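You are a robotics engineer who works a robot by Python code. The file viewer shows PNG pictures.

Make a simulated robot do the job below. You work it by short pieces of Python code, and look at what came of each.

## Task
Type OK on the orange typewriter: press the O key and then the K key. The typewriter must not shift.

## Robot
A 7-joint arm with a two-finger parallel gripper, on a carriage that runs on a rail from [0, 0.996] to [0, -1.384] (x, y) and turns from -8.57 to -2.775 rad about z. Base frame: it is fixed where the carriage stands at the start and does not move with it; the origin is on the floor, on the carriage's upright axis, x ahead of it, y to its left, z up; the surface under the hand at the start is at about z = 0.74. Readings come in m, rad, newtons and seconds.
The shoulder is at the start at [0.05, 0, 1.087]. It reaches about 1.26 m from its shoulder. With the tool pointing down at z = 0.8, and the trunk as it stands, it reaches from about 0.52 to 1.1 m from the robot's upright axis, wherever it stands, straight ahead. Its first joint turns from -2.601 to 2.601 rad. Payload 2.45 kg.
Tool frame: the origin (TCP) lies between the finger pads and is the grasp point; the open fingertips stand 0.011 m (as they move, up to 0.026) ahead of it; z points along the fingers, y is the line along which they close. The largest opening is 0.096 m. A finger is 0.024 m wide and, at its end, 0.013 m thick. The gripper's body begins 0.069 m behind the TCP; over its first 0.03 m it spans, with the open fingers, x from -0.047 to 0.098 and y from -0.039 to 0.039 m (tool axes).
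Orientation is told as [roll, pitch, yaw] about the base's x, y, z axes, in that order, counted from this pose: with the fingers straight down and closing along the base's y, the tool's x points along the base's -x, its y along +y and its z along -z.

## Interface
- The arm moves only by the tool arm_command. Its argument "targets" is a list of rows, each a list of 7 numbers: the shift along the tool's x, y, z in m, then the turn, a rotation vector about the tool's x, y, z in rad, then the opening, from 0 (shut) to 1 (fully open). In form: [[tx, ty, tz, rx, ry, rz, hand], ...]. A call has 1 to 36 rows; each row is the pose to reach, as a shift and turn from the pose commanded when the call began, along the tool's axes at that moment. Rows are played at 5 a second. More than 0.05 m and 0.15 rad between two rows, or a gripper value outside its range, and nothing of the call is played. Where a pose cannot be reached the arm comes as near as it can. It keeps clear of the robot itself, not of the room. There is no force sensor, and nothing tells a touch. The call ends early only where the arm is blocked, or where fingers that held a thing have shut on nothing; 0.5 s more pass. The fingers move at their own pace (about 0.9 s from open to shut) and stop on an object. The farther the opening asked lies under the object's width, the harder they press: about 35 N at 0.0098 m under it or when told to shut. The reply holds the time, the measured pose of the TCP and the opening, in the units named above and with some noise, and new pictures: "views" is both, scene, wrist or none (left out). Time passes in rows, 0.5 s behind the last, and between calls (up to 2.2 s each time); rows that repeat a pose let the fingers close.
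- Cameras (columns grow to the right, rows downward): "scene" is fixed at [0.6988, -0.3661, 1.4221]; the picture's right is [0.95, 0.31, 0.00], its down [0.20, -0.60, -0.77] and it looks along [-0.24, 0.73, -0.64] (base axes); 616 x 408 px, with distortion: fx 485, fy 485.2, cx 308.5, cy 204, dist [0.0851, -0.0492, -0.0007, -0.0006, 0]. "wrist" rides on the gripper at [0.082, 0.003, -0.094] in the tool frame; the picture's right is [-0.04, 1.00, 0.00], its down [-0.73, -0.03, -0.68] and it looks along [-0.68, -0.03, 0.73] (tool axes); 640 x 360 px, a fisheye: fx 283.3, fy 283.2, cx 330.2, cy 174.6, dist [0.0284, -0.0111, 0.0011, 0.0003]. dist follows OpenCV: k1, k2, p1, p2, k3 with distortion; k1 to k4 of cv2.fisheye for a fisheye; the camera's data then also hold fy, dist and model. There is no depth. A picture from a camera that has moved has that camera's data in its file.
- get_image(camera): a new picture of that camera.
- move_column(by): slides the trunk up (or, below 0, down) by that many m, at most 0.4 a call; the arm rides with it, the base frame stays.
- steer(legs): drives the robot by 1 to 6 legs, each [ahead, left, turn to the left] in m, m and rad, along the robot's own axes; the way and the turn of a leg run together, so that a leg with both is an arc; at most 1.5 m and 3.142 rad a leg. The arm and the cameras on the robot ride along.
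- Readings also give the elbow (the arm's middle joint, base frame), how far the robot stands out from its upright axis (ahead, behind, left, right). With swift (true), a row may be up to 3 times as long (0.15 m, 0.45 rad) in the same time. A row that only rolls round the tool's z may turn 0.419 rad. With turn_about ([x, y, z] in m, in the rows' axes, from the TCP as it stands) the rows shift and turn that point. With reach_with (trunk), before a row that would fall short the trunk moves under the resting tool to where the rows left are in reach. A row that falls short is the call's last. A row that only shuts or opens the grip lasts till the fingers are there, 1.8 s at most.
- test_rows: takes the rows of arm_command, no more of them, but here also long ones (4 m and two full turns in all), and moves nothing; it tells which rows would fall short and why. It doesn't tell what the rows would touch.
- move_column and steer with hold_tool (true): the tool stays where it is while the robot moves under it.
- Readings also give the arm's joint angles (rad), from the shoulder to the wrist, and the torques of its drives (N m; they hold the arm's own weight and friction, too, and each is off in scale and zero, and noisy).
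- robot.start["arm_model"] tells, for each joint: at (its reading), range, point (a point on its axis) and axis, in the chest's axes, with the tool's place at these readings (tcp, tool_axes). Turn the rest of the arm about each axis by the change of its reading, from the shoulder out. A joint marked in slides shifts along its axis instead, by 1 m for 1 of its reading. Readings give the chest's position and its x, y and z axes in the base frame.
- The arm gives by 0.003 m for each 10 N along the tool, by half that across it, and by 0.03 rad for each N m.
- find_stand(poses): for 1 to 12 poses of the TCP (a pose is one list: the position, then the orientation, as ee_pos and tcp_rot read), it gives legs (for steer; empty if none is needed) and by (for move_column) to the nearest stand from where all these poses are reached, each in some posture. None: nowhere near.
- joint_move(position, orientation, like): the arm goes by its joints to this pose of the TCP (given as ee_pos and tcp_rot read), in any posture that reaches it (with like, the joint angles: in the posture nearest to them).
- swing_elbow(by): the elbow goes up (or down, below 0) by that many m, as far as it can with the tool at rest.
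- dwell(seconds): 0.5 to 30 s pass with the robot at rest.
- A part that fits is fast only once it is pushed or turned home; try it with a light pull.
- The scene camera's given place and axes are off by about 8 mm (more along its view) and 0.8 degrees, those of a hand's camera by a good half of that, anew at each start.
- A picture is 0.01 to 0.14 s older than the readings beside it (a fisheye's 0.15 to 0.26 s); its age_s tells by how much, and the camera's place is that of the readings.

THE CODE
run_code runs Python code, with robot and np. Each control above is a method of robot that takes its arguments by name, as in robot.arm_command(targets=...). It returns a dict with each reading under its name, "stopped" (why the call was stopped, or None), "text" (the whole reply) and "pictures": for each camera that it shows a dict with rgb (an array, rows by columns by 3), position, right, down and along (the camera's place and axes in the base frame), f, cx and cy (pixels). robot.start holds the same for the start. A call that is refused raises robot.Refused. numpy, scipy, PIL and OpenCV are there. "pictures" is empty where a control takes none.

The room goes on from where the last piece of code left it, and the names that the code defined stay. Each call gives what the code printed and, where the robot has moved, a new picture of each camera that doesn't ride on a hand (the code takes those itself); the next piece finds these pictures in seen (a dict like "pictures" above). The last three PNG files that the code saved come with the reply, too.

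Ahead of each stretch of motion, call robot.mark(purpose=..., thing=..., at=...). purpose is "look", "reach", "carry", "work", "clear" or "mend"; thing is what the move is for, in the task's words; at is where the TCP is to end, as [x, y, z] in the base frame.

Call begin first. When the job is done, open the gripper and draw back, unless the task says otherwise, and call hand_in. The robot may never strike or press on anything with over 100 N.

Request:
begin()

```text
The code runs in /workdir/runs/start0.
time: 0.0
ee_pos: [0.4168, 0.5137, 1.0611]
tcp_rot: [0.0, -0.001, 0.001]
opening: 0.0962
joint angles: [-0.951, 1.864, 0.112, 0.089, 0.0, -1.864, 0.951]
joint torques: [-0.03, 21.91, 11.43, 7.99, -0.26, -0.26, 0.19]
elbow: [0.3621, 0.4354, 1.2497]
trunk travel left (down, up): [-0.592, 0.118]
robot x, y, heading: [-0.0012, 0.0013, -0.002]
stands out: [0.469, 0.219, 1.206, 1.594]
chest position: [-0.0003, -0.0005, 1.086]
chest axes: [[1.0, 0.0, 0.0], [0.0, 1.0, 0.0], [0.0, 0.0, 1.0]]
at 0 s; pictures: scene
```

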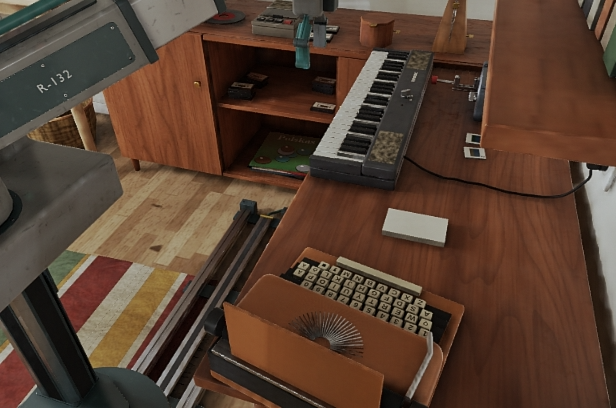

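```python
import cv2, json
from PIL import Image
print({k:v for k,v in robot.start.items() if k not in('pictures','text')})
s=robot.get_image(camera='scene'); 
print(s.keys())
sp=s['pictures']['scene']
print({k:v for k,v in sp.items() if k!='rgb'})
w=robot.get_image(camera='wrist'); wp=w['pictures']['wrist']
print({k:v for k,v in wp.items() if k!='rgb'})
Image.fromarray(sp['rgb']).resize((1232,816),Image.LANCZOS).save('s.png')
Image.fromarray(wp['rgb']).resize((1280,720),Image.LANCZOS).save('w.png')
Image.fromarray(sp['rgb'][230:360,270:470]).resize((1400,910),Image.BICUBIC).save('c.png')
```

```text
{'stopped': None, 'time': 0.0, 'ee_pos': [0.4168, 0.5137, 1.0611], 'tcp_rot': [0.0, -0.001, 0.001], 'opening': 0.0962, 'joint angles': [-0.951, 1.864, 0.112, 0.089, 0.0, -1.864, 0.951], 'joint torques': [-0.03, 21.91, 11.43, 7.99, -0.26, -0.26, 0.19], 'elbow': [0.3621, 0.4354, 1.2497], 'trunk travel left (down, up)': [-0.592, 0.118], 'robot x, y, heading': [-0.0012, 0.0013, -0.002], 'stands out': [0.469, 0.219, 1.206, 1.594], 'chest position': [-0.0003, -0.0005, 1.086], 'chest axes': [[1.0, 0.0, 0.0], [0.0, 1.0, 0.0], [0.0, 0.0, 1.0]], 'arm_model': {'at': [-0.95033, 1.86314, 0.111, 0.08884, 0.0, -1.86314, 0.95051], 'range': [[-2.56563, 2.56563], [0.66323, 2.40855], [0.0, 0.29671], [0.0, 0.29671], [-2.86234, 2.86234], [-2.00713, 2.00713], [-3.00197, 3.00197]], 'point': [[0.05, 0.0, -0.13], [0.05, 0.0, 0.0], [0.3011, 0.3514, 0.13], [0.3617, 0.4362, 0.1614], [0.3617, 0.4362, 0.1614], [0.4173, 0.5141, 0.1902], [0.4173, 0.5141, 0.1252]], 'axis': [[0.0, 0.0, -1.0], [0.8136, -0.5814, 0.0], [0.5567, 0.7791, 0.2882], [0.5567, 0.7791, 0.2882], [0.5567, 0.7791, 0.2882], [0.8136, -0.5814, 0.0001], [0.0, -0.0001, -1.0]], 'slides': [False, False, True, True, False, False, False], 'tcp':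 [0.4173, 0.5141, -0.0264], 'tool_axes': [[-1.0, 0.0, 0.0], [0.0, 1.0, -0.0001], [0.0, -0.0001, -1.0]]}}
dict_keys(['stopped', 'text', 'taken', 'pictures'])
{'position': array([ 0.6988, -0.3661,  1.4221]), 'right': array([0.9503, 0.3115, 0.    ]), 'down': array([ 0.1978, -0.6036, -0.7724]), 'along': array([-0.2406,  0.734 , -0.6352]), 'f': 485.0, 'cx': 308.5, 'cy': 204.0, 'fy': 485.2, 'dist': array([ 0.0851, -0.0492, -0.0007, -0.0006,  0.    ]), 'model': 'radial', 'age_s': 0.019}
{'position': array([0.3356, 0.5181, 1.1561]), 'right': array([3.930e-02, 9.992e-01, 4.000e-04]), 'down': array([ 0.7345, -0.0291,  0.6779]), 'along': array([ 0.6775, -0.0264, -0.7351]), 'f': 283.3, 'cx': 330.2, 'cy': 174.6, 'fy': 283.2, 'dist': array([ 0.0284, -0.0111,  0.0011,  0.0003]), 'model': 'fisheye', 'age_s': 0.234}
at 0 s; pictures: s.png, w.png, c.png
```

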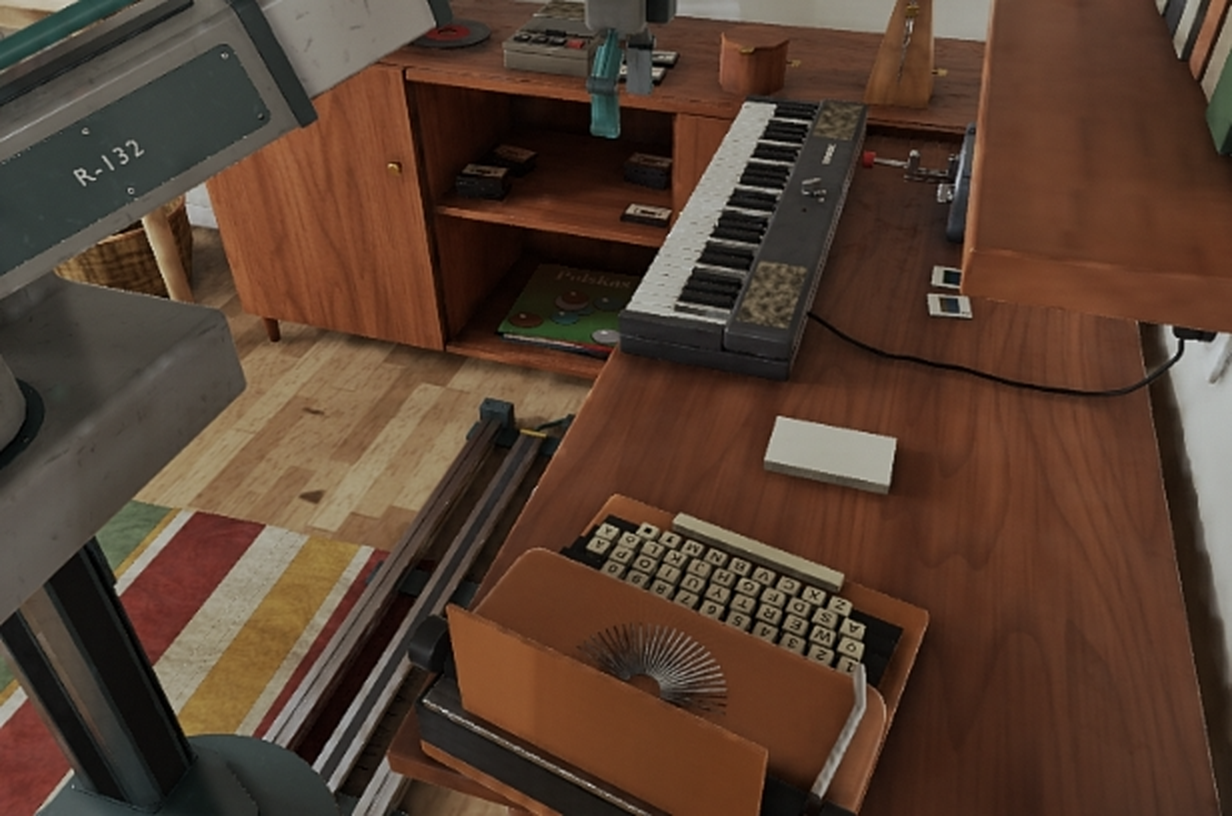

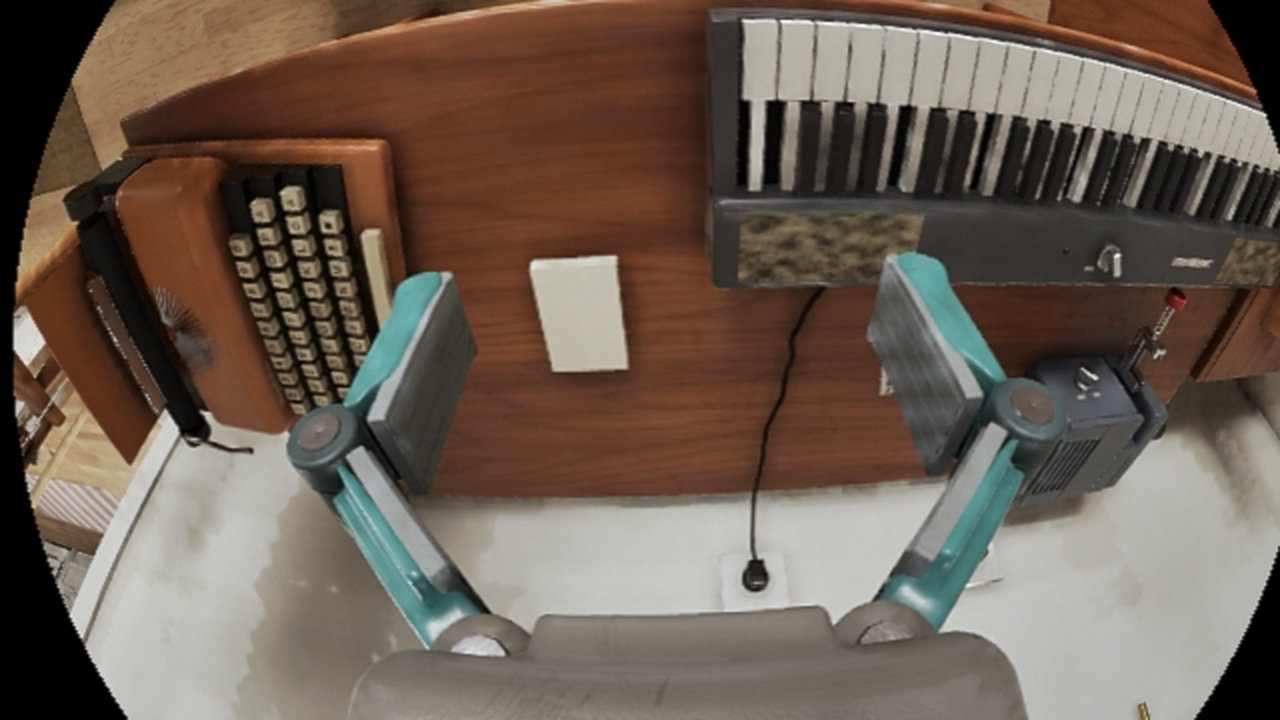

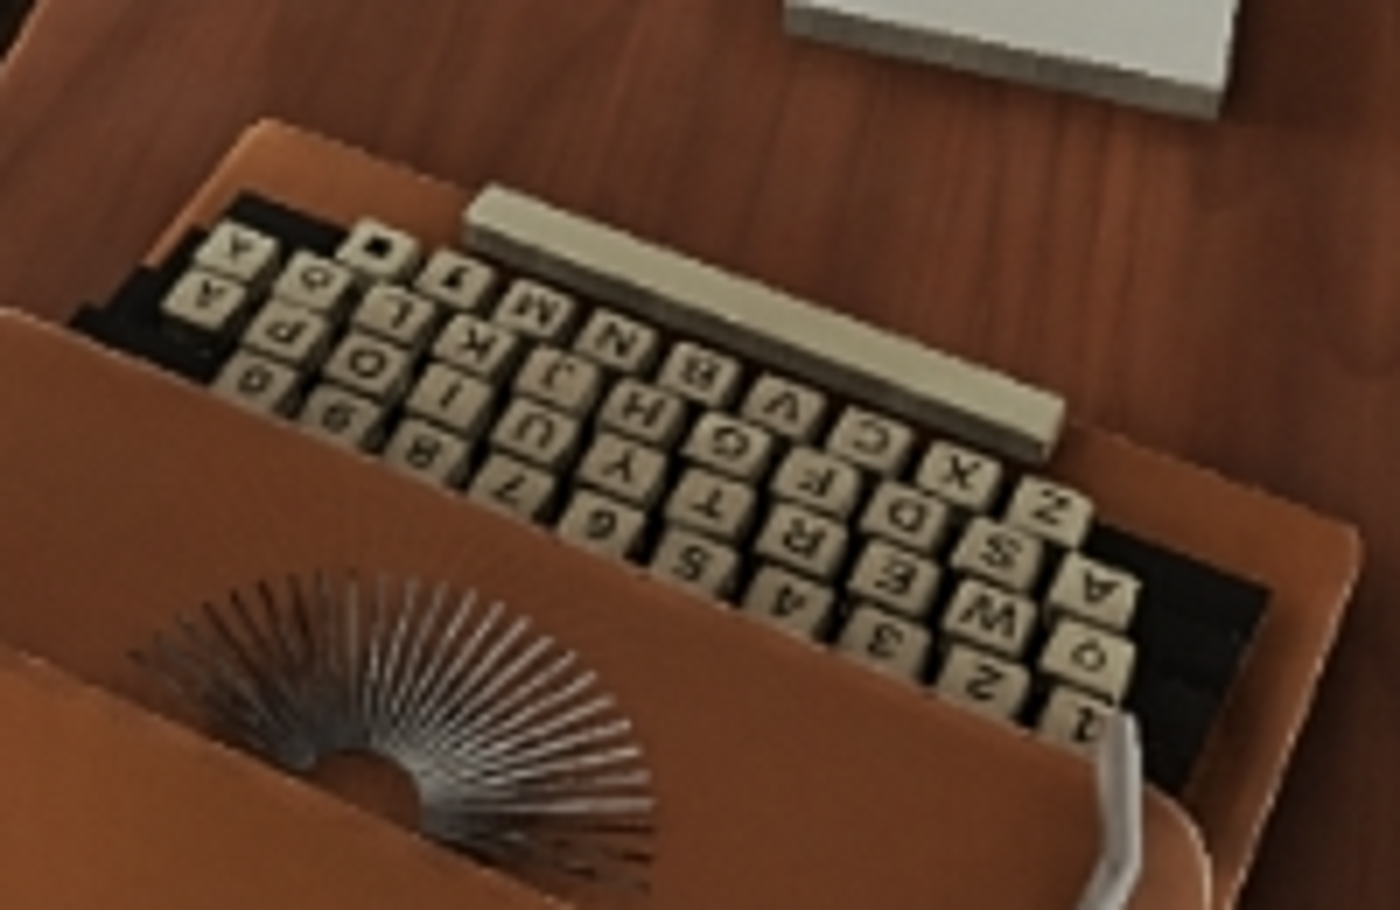

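```python
def grab(cam,n=8):
    ims=[];
    for i in range(n):
        p=robot.get_image(camera=cam)['pictures'][cam]; ims.append(p['rgb'].astype(np.float32))
    p=dict(p); p['rgb']=np.clip(np.mean(ims,0),0,255).astype(np.uint8); p['ims']=ims
    return p
S0=grab('scene'); W0=grab('wrist')
print(np.std(S0['ims'],0).mean(), np.std(W0['ims'],0).mean())
def crop(p,x0,y0,x1,y1,k,name,pts=None,gamma=1.0,grid=10):
    im=p['rgb'] if isinstance(p,dict) else p
    c=im[y0:y1,x0:x1]
    c=(255*(c/255.)**gamma).astype(np.uint8)
    c=cv2.resize(c,None,fx=k,fy=k,interpolation=cv2.INTER_CUBIC)
    c=np.ascontiguousarray(c)
    if grid:
        for x in range((x0//grid+1)*grid,x1,grid):
            X=int((x-x0+.5)*k); cv2.line(c,(X,0),(X,8),(255,255,0),1); cv2.putText(c,str(x),(X-12,20),0,.4,(255,255,0),1)
        for y in range((y0//grid+1)*grid,y1,grid):
            Y=int((y-y0+.5)*k); cv2.line(c,(0,Y),(8,Y),(255,255,0),1); cv2.putText(c,str(y),(10,Y+4),0,.4,(255,255,0),1)
    if pts is not None:
        for q in pts:
            cv2.circle(c,(int(round((q[0]-x0+.5)*k)),int(round((q[1]-y0+.5)*k))),2,(255,0,0),-1)
    Image.fromarray(c).save(name)
crop(W0,90,60,220,220,7,'w.png',gamma=.8)
crop(S0,280,245,450,345,9,'c.png',gamma=.8)
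print(W0['position'])
```

```text
0.6893153 2.8779569
[0.3356 0.5181 1.1561]
at 0 s; pictures: w.png, c.png
```

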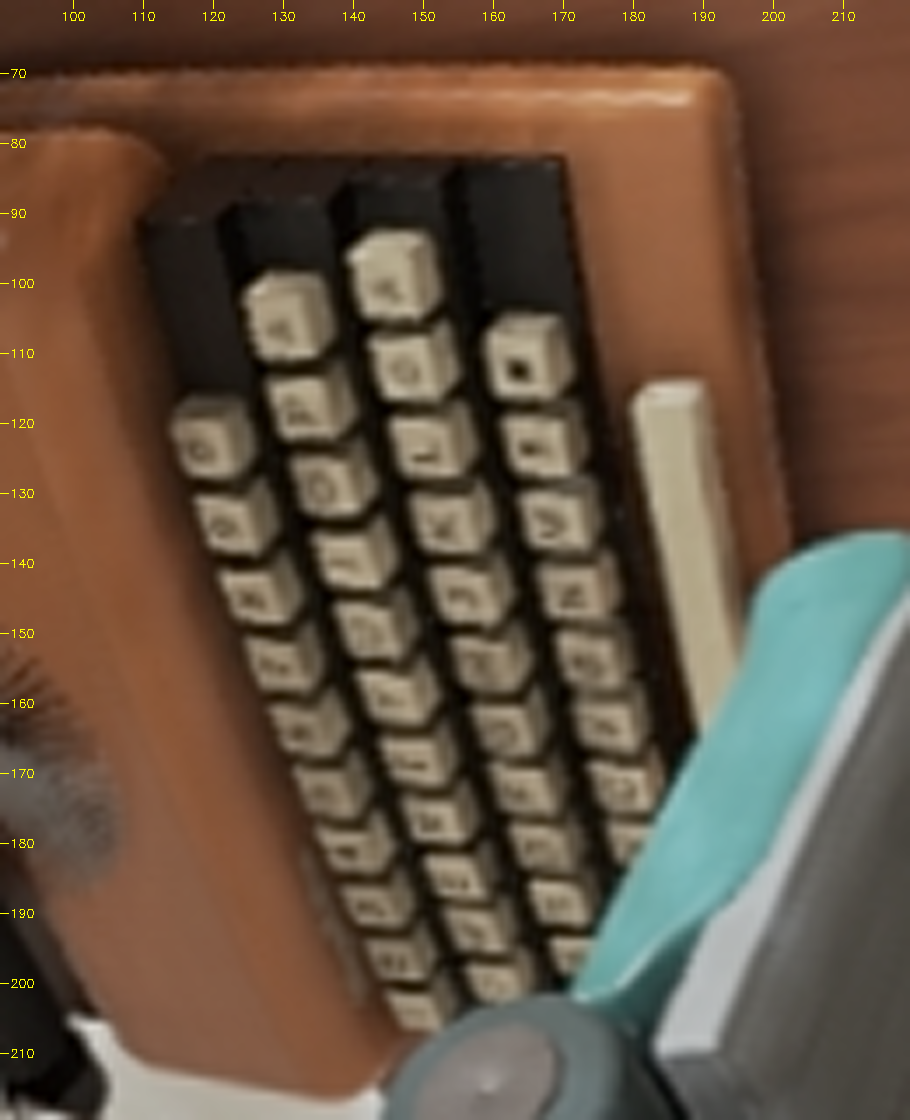

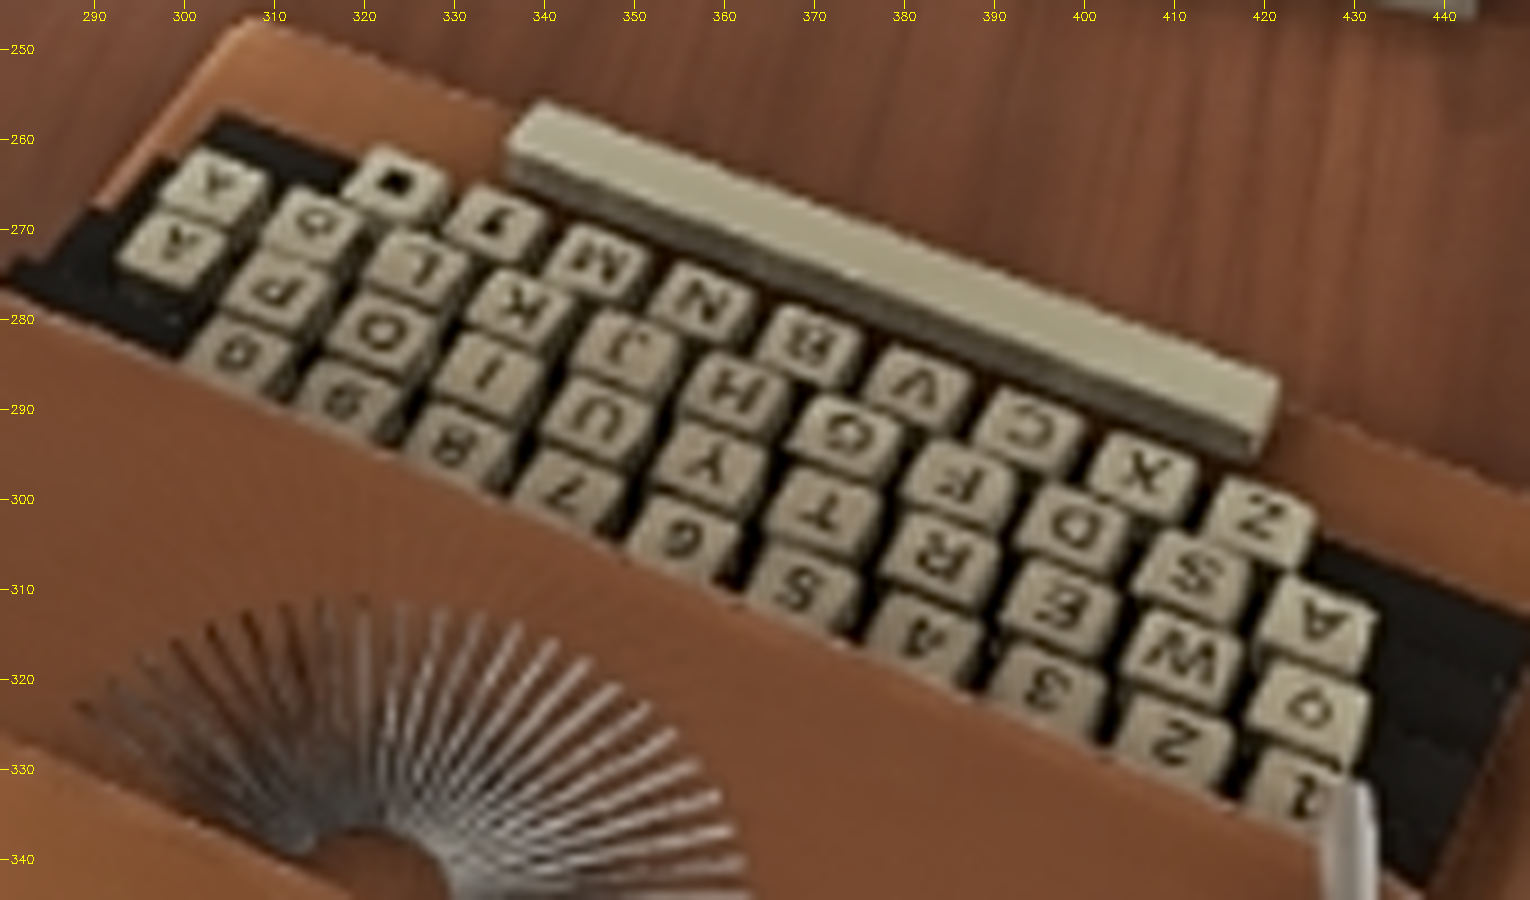

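```python
from scipy.spatial.transform import Rotation as Rot
from scipy.optimize import least_squares
def Kmat(p): return np.array([[p['f'],0,p['cx']],[0,p['fy'],p['cy']],[0,0,1.]])
def Rcam(p):
    M=np.array([p['right'],p['down'],p['along']]).T
    u,s,vt=np.linalg.svd(M); return u@vt
def ray(p,uv):
    uv=np.array(uv,float).reshape(-1,1,2)
    if p['model']=='fisheye': n=cv2.fisheye.undistortPoints(uv,Kmat(p),np.array(p['dist'],float))
    else: n=cv2.undistortPoints(uv,Kmat(p),np.array(p['dist'],float))
    n=n.reshape(-1,2); d=np.c_[n,np.ones(len(n))]@Rcam(p).T
    return d/np.linalg.norm(d,axis=1,keepdims=True)
def projc(p,Xc):
    Xc=np.atleast_2d(Xc)
    if p['model']=='fisheye':
        r=np.hypot(Xc[:,0],Xc[:,1]); th=np.arctan2(r,Xc[:,2]); k=p['dist']
        td=th*(1+k[0]*th**2+k[1]*th**4+k[2]*th**6+k[3]*th**8)
        return np.c_[p['cx']+p['f']*td*Xc[:,0]/r,p['cy']+p['fy']*td*Xc[:,1]/r]
    return cv2.projectPoints(Xc.reshape(-1,1,3),np.zeros(3),np.zeros(3),Kmat(p),np.array(p['dist'],float))[0].reshape(-1,2)
def proj(p,X): return projc(p,(np.atleast_2d(X)-p['position'])@Rcam(p))
def tri(obs):
    A=np.zeros((3,3));b=np.zeros(3);L=[]
    for p,uv in obs:
        d=ray(p,uv)[0];M=np.eye(3)-np.outer(d,d);A+=M;b+=M@p['position'];L.append((M,p['position']))
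    X=np.linalg.solve(A,b); return X,[np.linalg.norm(M@(X-o)) for M,o in L]
def un(d,x0,y0,k): return {n:(x0+v[0]/k-.5,y0+v[1]/k-.5) for n,v in d.items()}
sk=un({'Ä':(215,185),'Ö':(316,222),'L':(420,263),'K':(524,303),'J':(629,345),'H':(737,388),'G':(848,432),'F':(960,478),'D':(1077,524),'S':(1197,572),'A':(1320,620),
'Å':(175,248),'P':(277,290),'O':(380,330),'I':(487,373),'U':(597,417),'Y':(709,463),'T':(822,510),'R':(941,557),'E':(1060,607),'W':(1182,657),'Q':(1310,711),
'0':(237,357),'9':(344,402),'8':(454,447),'7':(566,493),'6':(681,540),'5':(800,590),'4':(922,640),'3':(1045,692),'2':(1174,745),
'.':(395,183),',':(497,222),'M':(598,262),'N':(703,302),'B':(808,343),'V':(917,385),'C':(1028,427),'X':(1143,471),'Z':(1260,517)},280,245,9)
wk0=un({'Ä':(386,288),'Ö':(405,373),'L':(423,452),'K':(441,528),'J':(463,600),'H':(482,670),'G':(502,736),'F':(521,798),'D':(540,853),'S':(555,908),
'Å':(278,328),'P':(300,412),'O':(322,492),'I':(345,567),'U':(367,637),'Y':(390,705),'T':(411,765),'R':(431,824),'E':(452,883),'W':(470,935),'Q':(488,983),
'0':(200,450),'9':(224,527),'8':(250,602),'7':(274,670),'6':(299,737),'5':(322,797),'4':(347,853),'3':(371,910),'2':(392,962),
'.':(518,370),',':(533,447),'M':(550,525),'N':(570,595),'B':(587,665),'V':(604,730),'C':(620,790)},90,60,7)
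np.set_printoptions(precision=4,suppress=True)
K0={}
for n in wk0:
    X,e=tri([(S0,sk[n]),(W0,wk0[n])]); K0[n]=X; print(n,X,np.array(e))
```

```text
Ä [0.5014 0.2049 0.7832] [0.0006 0.0006]
Ö [0.524  0.201  0.7842] [0.0003 0.0003]
L [0.5466 0.1966 0.7846] [0.0004 0.0004]
K [0.5689 0.1923 0.7854] [0.0003 0.0003]
J [0.5913 0.1886 0.7854] [0.0002 0.0002]
H [0.6137 0.1843 0.7861] [0.0005 0.0005]
G [0.6362 0.1802 0.7866] [0.0009 0.0009]
F [0.6584 0.176  0.787 ] [0.0012 0.0012]
D [0.6804 0.1722 0.7867] [0.0009 0.0009]
S [0.7025 0.1674 0.7875] [0.0007 0.0007]
Å [0.5023 0.1769 0.7941] [0.001 0.001]
P [0.525  0.1725 0.7947] [0.0004 0.0004]
O [0.5474 0.1685 0.7956] [0.0001 0.0001]
I [0.5699 0.1646 0.796 ] [0.0005 0.0005]
U [0.5922 0.1605 0.7964] [0.0006 0.0006]
Y [0.6148 0.1565 0.7967] [0.0011 0.0011]
T [0.6366 0.1524 0.7966] [0.0009 0.0009]
R [0.6588 0.1483 0.7969] [0.0007 0.0007]
E [0.6812 0.144  0.7975] [0.0012 0.0012]
W [0.703  0.1396 0.7978] [0.0009 0.0009]
Q [0.725  0.135  0.7976] [0.0003 0.0003]
0 [0.5257 0.145  0.8057] [0.0009 0.0009]
9 [0.5482 0.1406 0.8062] [0.0005 0.0005]
8 [0.5709 0.1367 0.8067] [0.0002 0.0002]
7 [0.593  0.1327 0.8071] [0.0004 0.0004]
6 [0.6155 0.1288 0.8076] [0.0008 0.0008]
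5 [0.6376 0.1246 0.8076] [0.0007 0.0007]
4 [0.6597 0.1211 0.8072] [0.0006 0.0006]
3 [0.6821 0.1172 0.8075] [0.001 0.001]
2 [0.7043 0.1129 0.8078] [0.0008 0.0008]
. [0.5331 0.2261 0.7731] [0.0002 0.0002]
, [0.5555 0.2217 0.7734] [0.0005 0.0005]
M [0.5781 0.2174 0.7741] [0.0001 0.0001]
N [0.6005 0.214  0.7739] [0.0003 0.0003]
B [0.6228 0.2098 0.7747] [0.0008 0.0008]
V [0.6452 0.2058 0.7751] [0.001 0.001]
C [0.6672 0.2018 0.7756] [0.0009 0.0009]
at 0 s; pictures: none, as the robot has not moved
```

```python
R0=np.diag([-1.,1,-1])
def Rtool(rpy): return Rot.from_euler('xyz',rpy).as_matrix()@R0
p0=np.array(robot.start['ee_pos']);Rs=Rtool(robot.start['tcp_rot'])
tipc=np.array([[x,s*y,.011] for s in(1,-1) for x in(-.012,.012) for y in(.048,.061)])
pts=proj(W0,p0+tipc@Rs.T); print(pts)
crop(W0,410,110,550,250,7,'w.png',pts=pts,gamma=.8)
pts=proj(S0,p0+tipc@Rs.T)
crop(S0,275,0,355,85,10,'c.png',pts=pts,gamma=.7)
crop(S0,180,230,480,408,5,'s.png',gamma=.7,grid=20)
```

```text
[[422.6372 165.4055]
 [446.05   164.8165]
 [431.0278 125.8962]
 [456.6278 126.0963]
 [236.5796 171.0858]
 [214.1481 171.8906]
 [224.2461 133.09  ]
 [199.9902 134.9654]]
at 0 s; pictures: w.png, c.png, s.png
```

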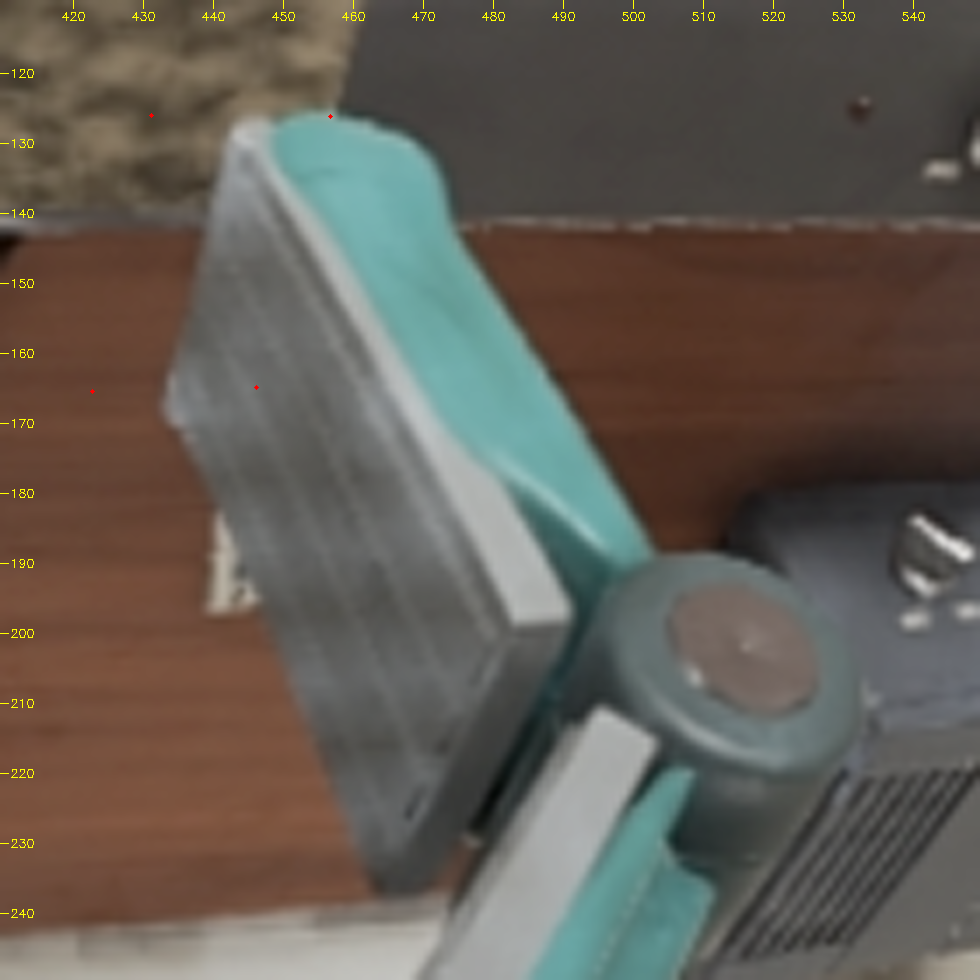

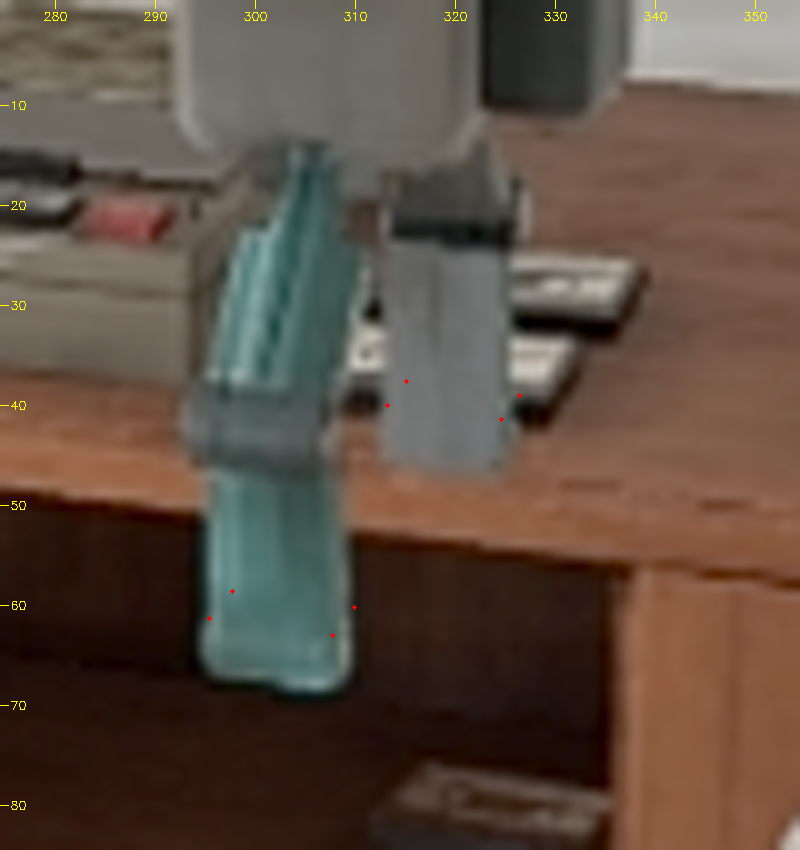

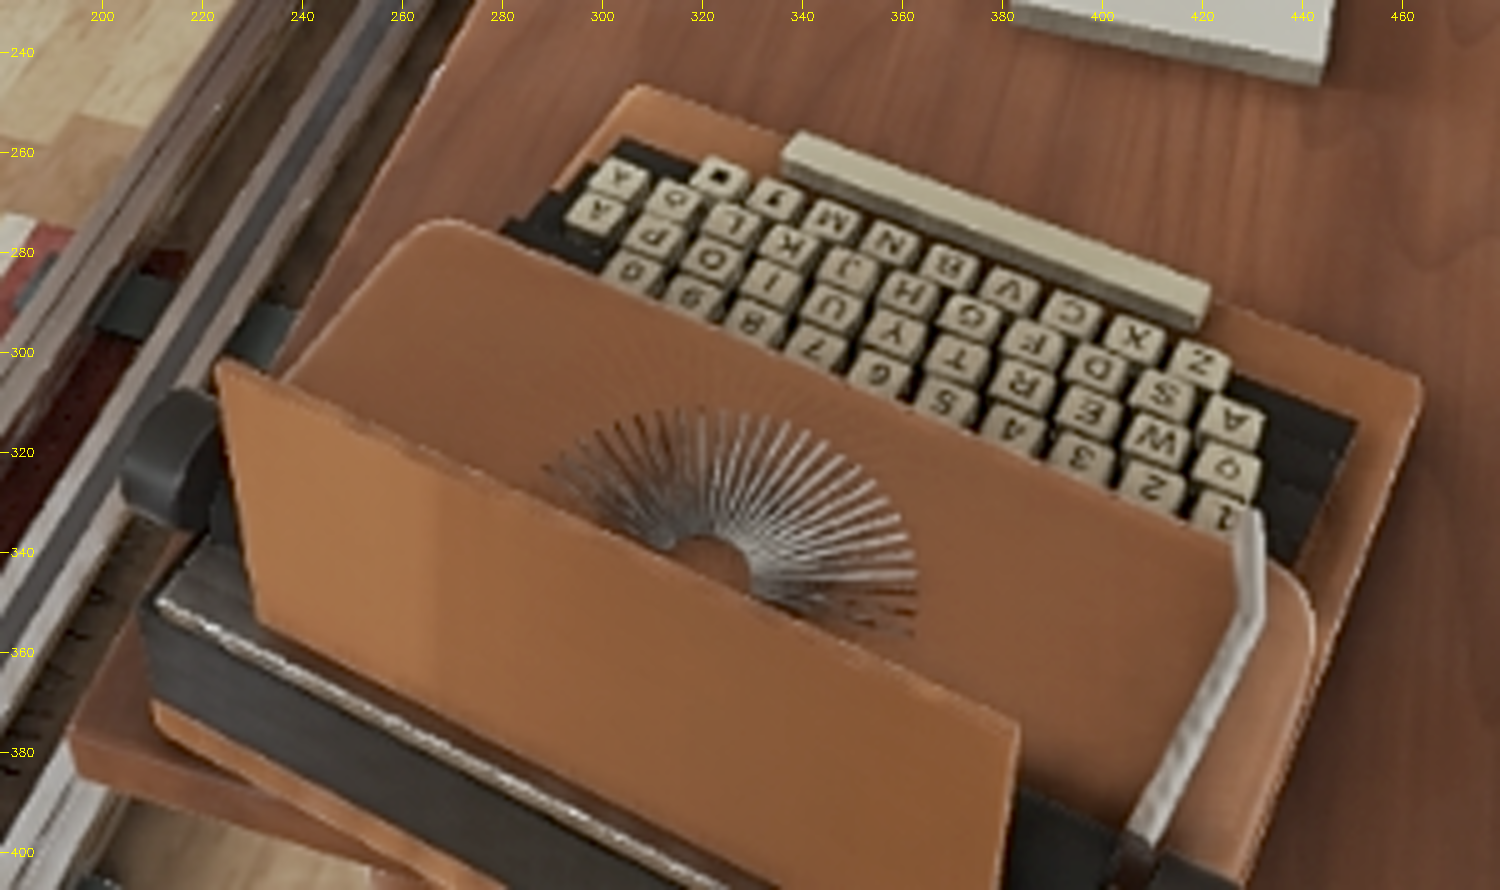

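```python
crop(W0,130,120,270,260,7,'w.png',gamma=.8)
crop(W0,250,110,330,200,10,'c.png',gamma=.9)
crop(S0,370,195,460,255,10,'s.png',gamma=.8)
```

```text
at 0 s; pictures: w.png, c.png, s.png
```

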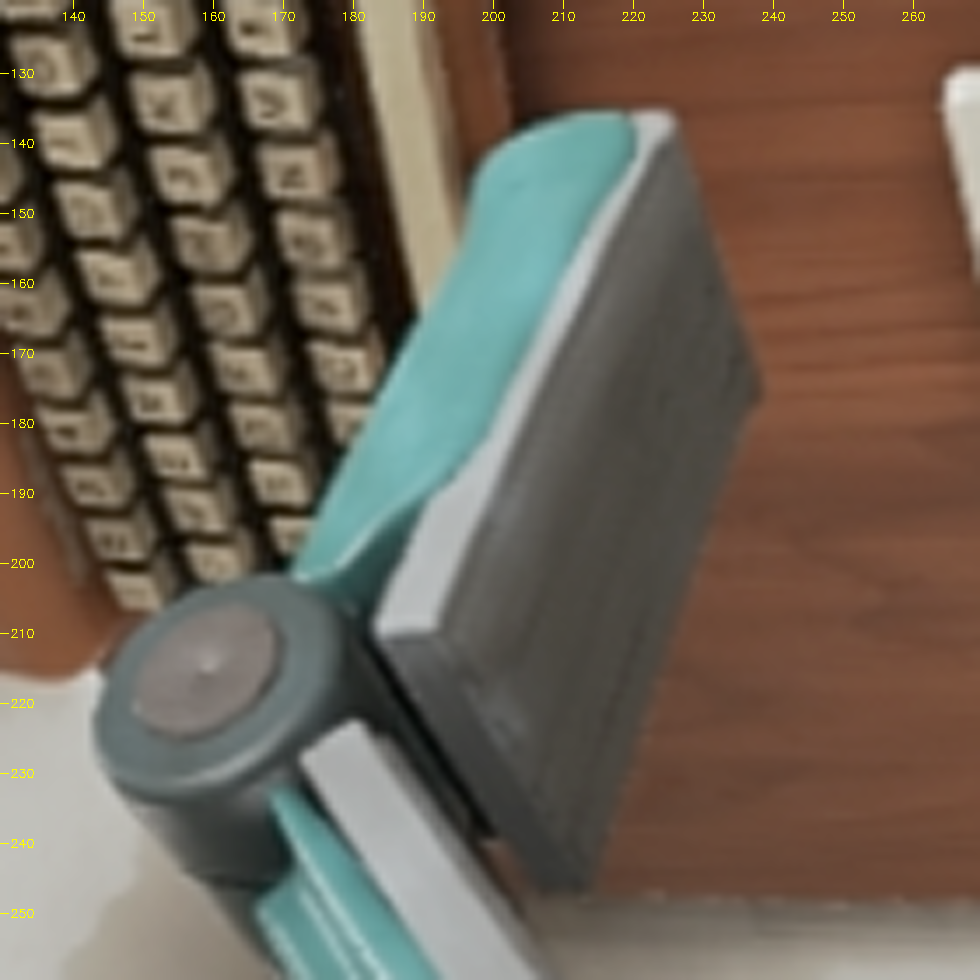

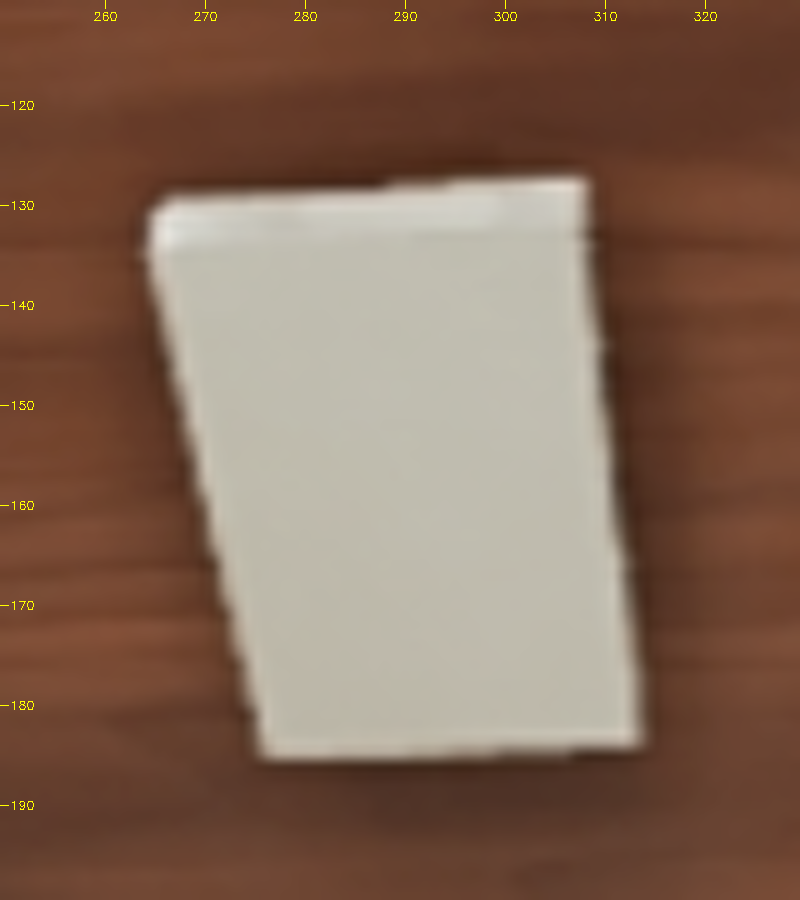

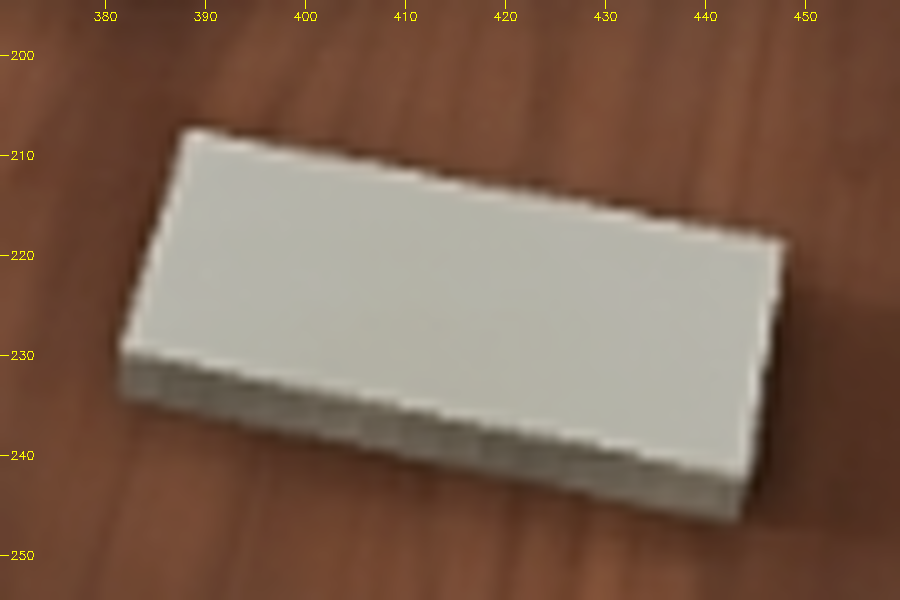

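```python
rows=['1234567890','QWERTYUIOPÅ','ASDFGHJKLÖÄ','ZXCVBNM,.']
refi=[8,8,7,6]
kidx={c:(r,i) for r,s in enumerate(rows) for i,c in enumerate(s)}
# nominal wrist mount
wm_p=Rs.T@(W0['position']-p0); wm_R=Rs.T@Rcam(W0); print(wm_p,wm_R.T)
fing={'A':((442.3,128.5),(226.3,136.5)),'B':((432.7,167),(238.8,176)),'C':((482.5,198.8),(192.3,209.6)),'D':((463,237),(214,247)),'E':((516.5,202),(159,215))}
padS=[(388,207),(448,218.6),(444.3,242),(381.5,229.3)]; padW=[(308.3,132.7),(313.8,184.2),(275.6,185.4),(264.3,134.5)]
views=[dict(cam=W0,p=p0,R=Rs,keys=wk0)]
sfing=[(p0,Rs,'A',1,(312.6,45.5)),(p0,Rs,'B',1,(324.8,47.3))]
def unpack(x):
    d={}
    d['wp']=wm_p+x[0:3]; d['wR']=wm_R@Rot.from_rotvec(x[3:6]).as_matrix()
    d['sp']=S0['position']+x[6:9]; d['sR']=Rcam(S0)@Rot.from_rotvec(x[9:12]).as_matrix()
    yaw,pitch=x[12:14]; u=np.array([np.cos(yaw),np.sin(yaw),0]); d['u']=u; d['v']=np.array([-u[1],u[0],0]); d['yaw']=yaw; d['pitch']=pitch
    ro=x[14:26].reshape(4,3)
    d['K']={c:ro[r]-(i-refi[r])*pitch*u for c,(r,i) in kidx.items()}
    d['pad']=np.c_[x[26:34].reshape(4,2),np.full(4,x[34])]
    w,zt,ex,ey,ez,zz,yy=x[35:42]
    d['F']={'A':np.array([w,yy,zz]),'B':np.array([-w,yy,zz]),'C':np.array([w,yy,zt]),'D':np.array([-w,yy,zt]),'E':np.array([ex,ey,ez])}
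    d['dv']=x[42:].reshape(-1,6)
    return d
def wcam(d,p,R): 
    Rc=R@d['wR']; q=dict(W0); q.update(position=p+R@d['wp'],right=Rc[:,0],down=Rc[:,1],along=Rc[:,2]); return q
def scam(d):
    Rc=d['sR']; q=dict(S0); q.update(position=d['sp'],right=Rc[:,0],down=Rc[:,1],along=Rc[:,2]); return q
def resid(x,split=False):
    d=unpack(x); r={}
    r['prior']=np.r_[x[0:3]/.004,x[3:6]/.008,x[6:9]/.008,x[9:12]/.012,(x[35]-.012)/.0007,(x[40]-.011)/.0007,(x[41]-.048)/.0004,(d['dv']/np.array([.0005]*3+[.0015]*3)).ravel()]
    sc=scam(d)
    r['sk']=(proj(sc,np.array([d['K'][n] for n in sk]))-np.array(list(sk.values()))).ravel()/.4
    r['spad']=(proj(sc,d['pad'])-padS).ravel()/.4
    for i,v in enumerate(views):
        wc=wcam(d,v['p']+d['dv'][i,:3],v['R']@Rot.from_rotvec(d['dv'][i,3:]).as_matrix())
        r['wk%d'%i]=(proj(wc,np.array([d['K'][n] for n in v['keys']]))-np.array(list(v['keys'].values()))).ravel()/v.get('sig',.5)
        if i==0: r['wpad']=(proj(wc,d['pad'])-padW).ravel()/.4
    tc=wcam(d,np.zeros(3),np.eye(3))
    r['f']=np.concatenate([(proj(tc,np.array([d['F'][n],d['F'][n]*[1,-1,1]]))-np.array(fing[n])).ravel() for n in fing])/.6
    r['sf']=np.concatenate([(proj(sc,p+R@(d['F'][n]*[1,s,1]))[0]-uv) for p,R,n,s,uv in sfing])/.5
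    return r if split else np.concatenate(list(r.values()))
padX=np.array([tri([(S0,a),(W0,b)])[0] for a,b in zip(padS,padW)]);print(padX)
x0=np.r_[np.zeros(12),-.185,.0227,K0['9'],K0['O'],K0['K'],K0['M'],padX[:,:2].ravel(),padX[:,2].mean(),.012,-.03,.014,.056,-.035,.011,.048,np.zeros(6)]
def fit(x0):
    x0=np.r_[x0,np.zeros(42+6*len(views)-len(x0))]
    sol=least_squares(resid,x0,x_scale=.001); d=unpack(sol.x)
    print({k:round(float(np.sqrt(np.mean(v**2))),2) for k,v in resid(sol.x,True).items()})
    sd=np.sqrt(np.diag(np.linalg.inv(sol.jac.T@sol.jac)))
    print('cams',sol.x[:12]);print('yaw,pitch',sol.x[12:14]);print('rows',sol.x[14:26].reshape(4,3),'sd',sd[17:20]);print('fing',sol.x[35:42],'padz',sol.x[34]); print(d['dv'])
    return sol.x,d
xs,D=fit(x0)
```

```text
[ 0.0811  0.0045 -0.0951] [[-0.0403  0.9992 -0.0003]
 [-0.7352 -0.0299 -0.6772]
 [-0.6767 -0.0271  0.7358]]
[[0.6119 0.4673 0.742 ]
 [0.7388 0.4676 0.7427]
 [0.7382 0.3888 0.7452]
 [0.6121 0.3887 0.7431]]
{'prior': 0.8, 'sk': 0.26, 'spad': 0.71, 'wk0': 0.5, 'wpad': 0.74, 'f': 1.6, 'sf': 1.03}
cams [-0.0033 -0.0041  0.0051  0.005   0.0034  0.0089 -0.0008  0.004  -0.0086
  0.0171 -0.0033  0.0105]
yaw,pitch [-0.1925  0.0224]
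rows [[0.5414 0.1515 0.809 ]
 [0.5404 0.1785 0.7992]
 [0.5617 0.2018 0.7896]
 [0.5707 0.2267 0.7792]] sd [0.0018 0.0028 0.0026]
fing [ 0.0115 -0.0321 -0.0271  0.0982 -0.0026  0.0108  0.0486] padz 0.7524548322700599
[[-0.      0.0001  0.0002  0.0005 -0.0015 -0.0001]]
at 0 s; pictures: none, as the robot has not moved
```

```python
_res=resid
def resid(x,split=False):
    r=_res(x,True); r['pe']=np.array([(x[37]-.014)/.002])
    return r if split else np.concatenate(list(r.values()))
xs,D=fit(x0)
print(resid(xs,True)['f']*.6)
sc=scam(D); wc=wcam(D,p0,Rs)
print('hood corner',tri([(sc,(268,274)),(wc,(103,80))]))
print('paper rest',tri([(sc,(223,302)),(wc,(8,143))]))
yaw=D['yaw']-np.pi/2; Rk=Rtool([0,0,yaw]); print(Rk)
TIP=np.array([0,.0545,.011])
def tcp_for(tip,R=None): return tip-(Rk if R is None else R)@TIP
hov=tcp_for(D['K']['O']+D['v']*.003+[0,0,.05]); print(hov)
def mkrows(pc,Rc,poses,hand=1.):
    return [[*(Rc.T@(p-pc)),*Rot.from_matrix(Rc.T@R).as_rotvec(),hand] for p,R in poses]
pc=p0.copy(); Rc=Rtool([0,0,0])
N=18; ss=[(1-np.cos(np.pi*(i+1)/N))/2 for i in range(N)]
ss=[.8*s+.2*(i+1)/N for i,s in enumerate(ss)]
def bez(s):
    c=np.array([hov[0],hov[1]+.02,1.0]); return (1-s)**2*pc+2*s*(1-s)*c+s*s*hov
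poses=[(bez(s),Rtool([0,0,yaw*s])) for s in ss]
rws=mkrows(pc,Rc,poses); a=np.array([[0]*7]+rws); print(np.linalg.norm(np.diff(a[:,:3],axis=0),axis=1).max(),np.abs(np.diff(a[:,5])).max())
ext=[(tcp_for(D['K']['O']+[0,0,-.015]),Rk),(tcp_for(D['K']['O']+[0,0,.015]),Rk),(tcp_for(D['K']['K']+[0,0,.015]),Rk),(tcp_for(D['K']['K']+[0,0,-.015]),Rk)]
print(robot.test_rows(targets=mkrows(pc,Rc,poses+ext))['text'])
```

```text
{'prior': 0.8, 'sk': 0.26, 'spad': 0.71, 'wk0': 0.5, 'wpad': 0.74, 'f': 1.61, 'sf': 1.03, 'pe': 0.04}
cams [-0.0033 -0.0041  0.0051  0.0049  0.0036  0.0089 -0.0008  0.004  -0.0087
  0.0171 -0.0033  0.0104]
yaw,pitch [-0.1924  0.0224]
rows [[0.5414 0.1516 0.809 ]
 [0.5404 0.1786 0.7991]
 [0.5617 0.2019 0.7896]
 [0.5707 0.2267 0.7792]] sd [0.0018 0.0028 0.0026]
fing [ 0.0115 -0.0321  0.0139  0.0598 -0.0368  0.0108  0.0486] padz 0.7524621111890037
[[-0.      0.0001  0.0002  0.0005 -0.0015 -0.0001]]
[ 1.4053 -0.8571 -1.0923 -0.0033  1.6872 -0.2443 -1.0862 -1.5586 -1.3637
 -0.0401  0.914   0.0372 -1.0698  1.4386  1.3606  0.3994 -0.3036 -0.2132
 -0.2895  0.2367]
hood corner (array([0.4437, 0.1618, 0.8035]), [np.float64(0.0052459635453429776), np.float64(0.0052459635453430105)])
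paper rest (array([ 0.4546, -0.0045,  0.9246]), [np.float64(0.00619576274516626), np.float64(0.0061957627451662885)])
[[ 0.1912  0.9815  0.    ]
 [ 0.9815 -0.1912  0.    ]
 [ 0.      0.     -1.    ]]
[0.4875 0.1919 0.8601]
0.03528441462303476 0.14206294212607196
every row is in reach
at 0 s; pictures: scene
```

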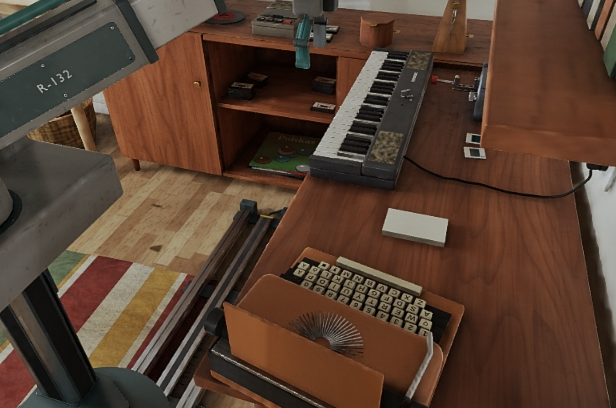

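```python
hov=tcp_for(D['K']['O']+D['v']*.003+[0,0,.04])
poses=[(bez(s),Rtool([0,0,yaw*s])) for s in ss]
robot.mark(purpose='reach',thing='O key of the orange typewriter',at=hov.tolist())
r=robot.arm_command(targets=mkrows(pc,Rc,poses)); print(r['text'])
pc,Rc=poses[-1]
W1=grab('wrist');S1=grab('scene'); r1=r
print(pc,yaw,W1['position'])
wc=wcam(D,np.array(r['ee_pos']),Rtool(r['tcp_rot']))
crop(W1,0,0,640,360,2,'w.png',pts=proj(wc,np.array(list(D['K'].values()))),grid=0)
crop(S1,220,180,470,360,6,'s.png',gamma=.8)
```

```text
time: 4.2
ee_pos: [0.489, 0.1927, 0.8485]
tcp_rot: [-0.005, 0.001, -1.759]
opening: 0.0962
joint angles: [-0.412, 1.525, 0.017, 0.002, 0.003, -1.529, 2.171]
joint torques: [-0.52, 16.73, -3.23, -2.97, -0.18, -0.32, 0.22]
elbow: [0.3993, 0.1536, 1.0712]
joints allow a turn about the tool's z of: [0.698, -5.061]
trunk travel left (down, up): [-0.592, 0.118]
robot x, y, heading: [-0.0012, 0.0013, -0.002]
stands out: [0.558, 0.218, 1.206, 1.594]
chest position: [-0.0003, -0.0005, 1.086]
chest axes: [[1.0, 0.0, 0.0], [0.0, 1.0, 0.0], [0.0, 0.0, 1.0]]
[0.4875 0.1919 0.8501] -1.763215443268289 [0.5092 0.2738 0.9431]
at 4 s; pictures: scene, w.png, s.png
```

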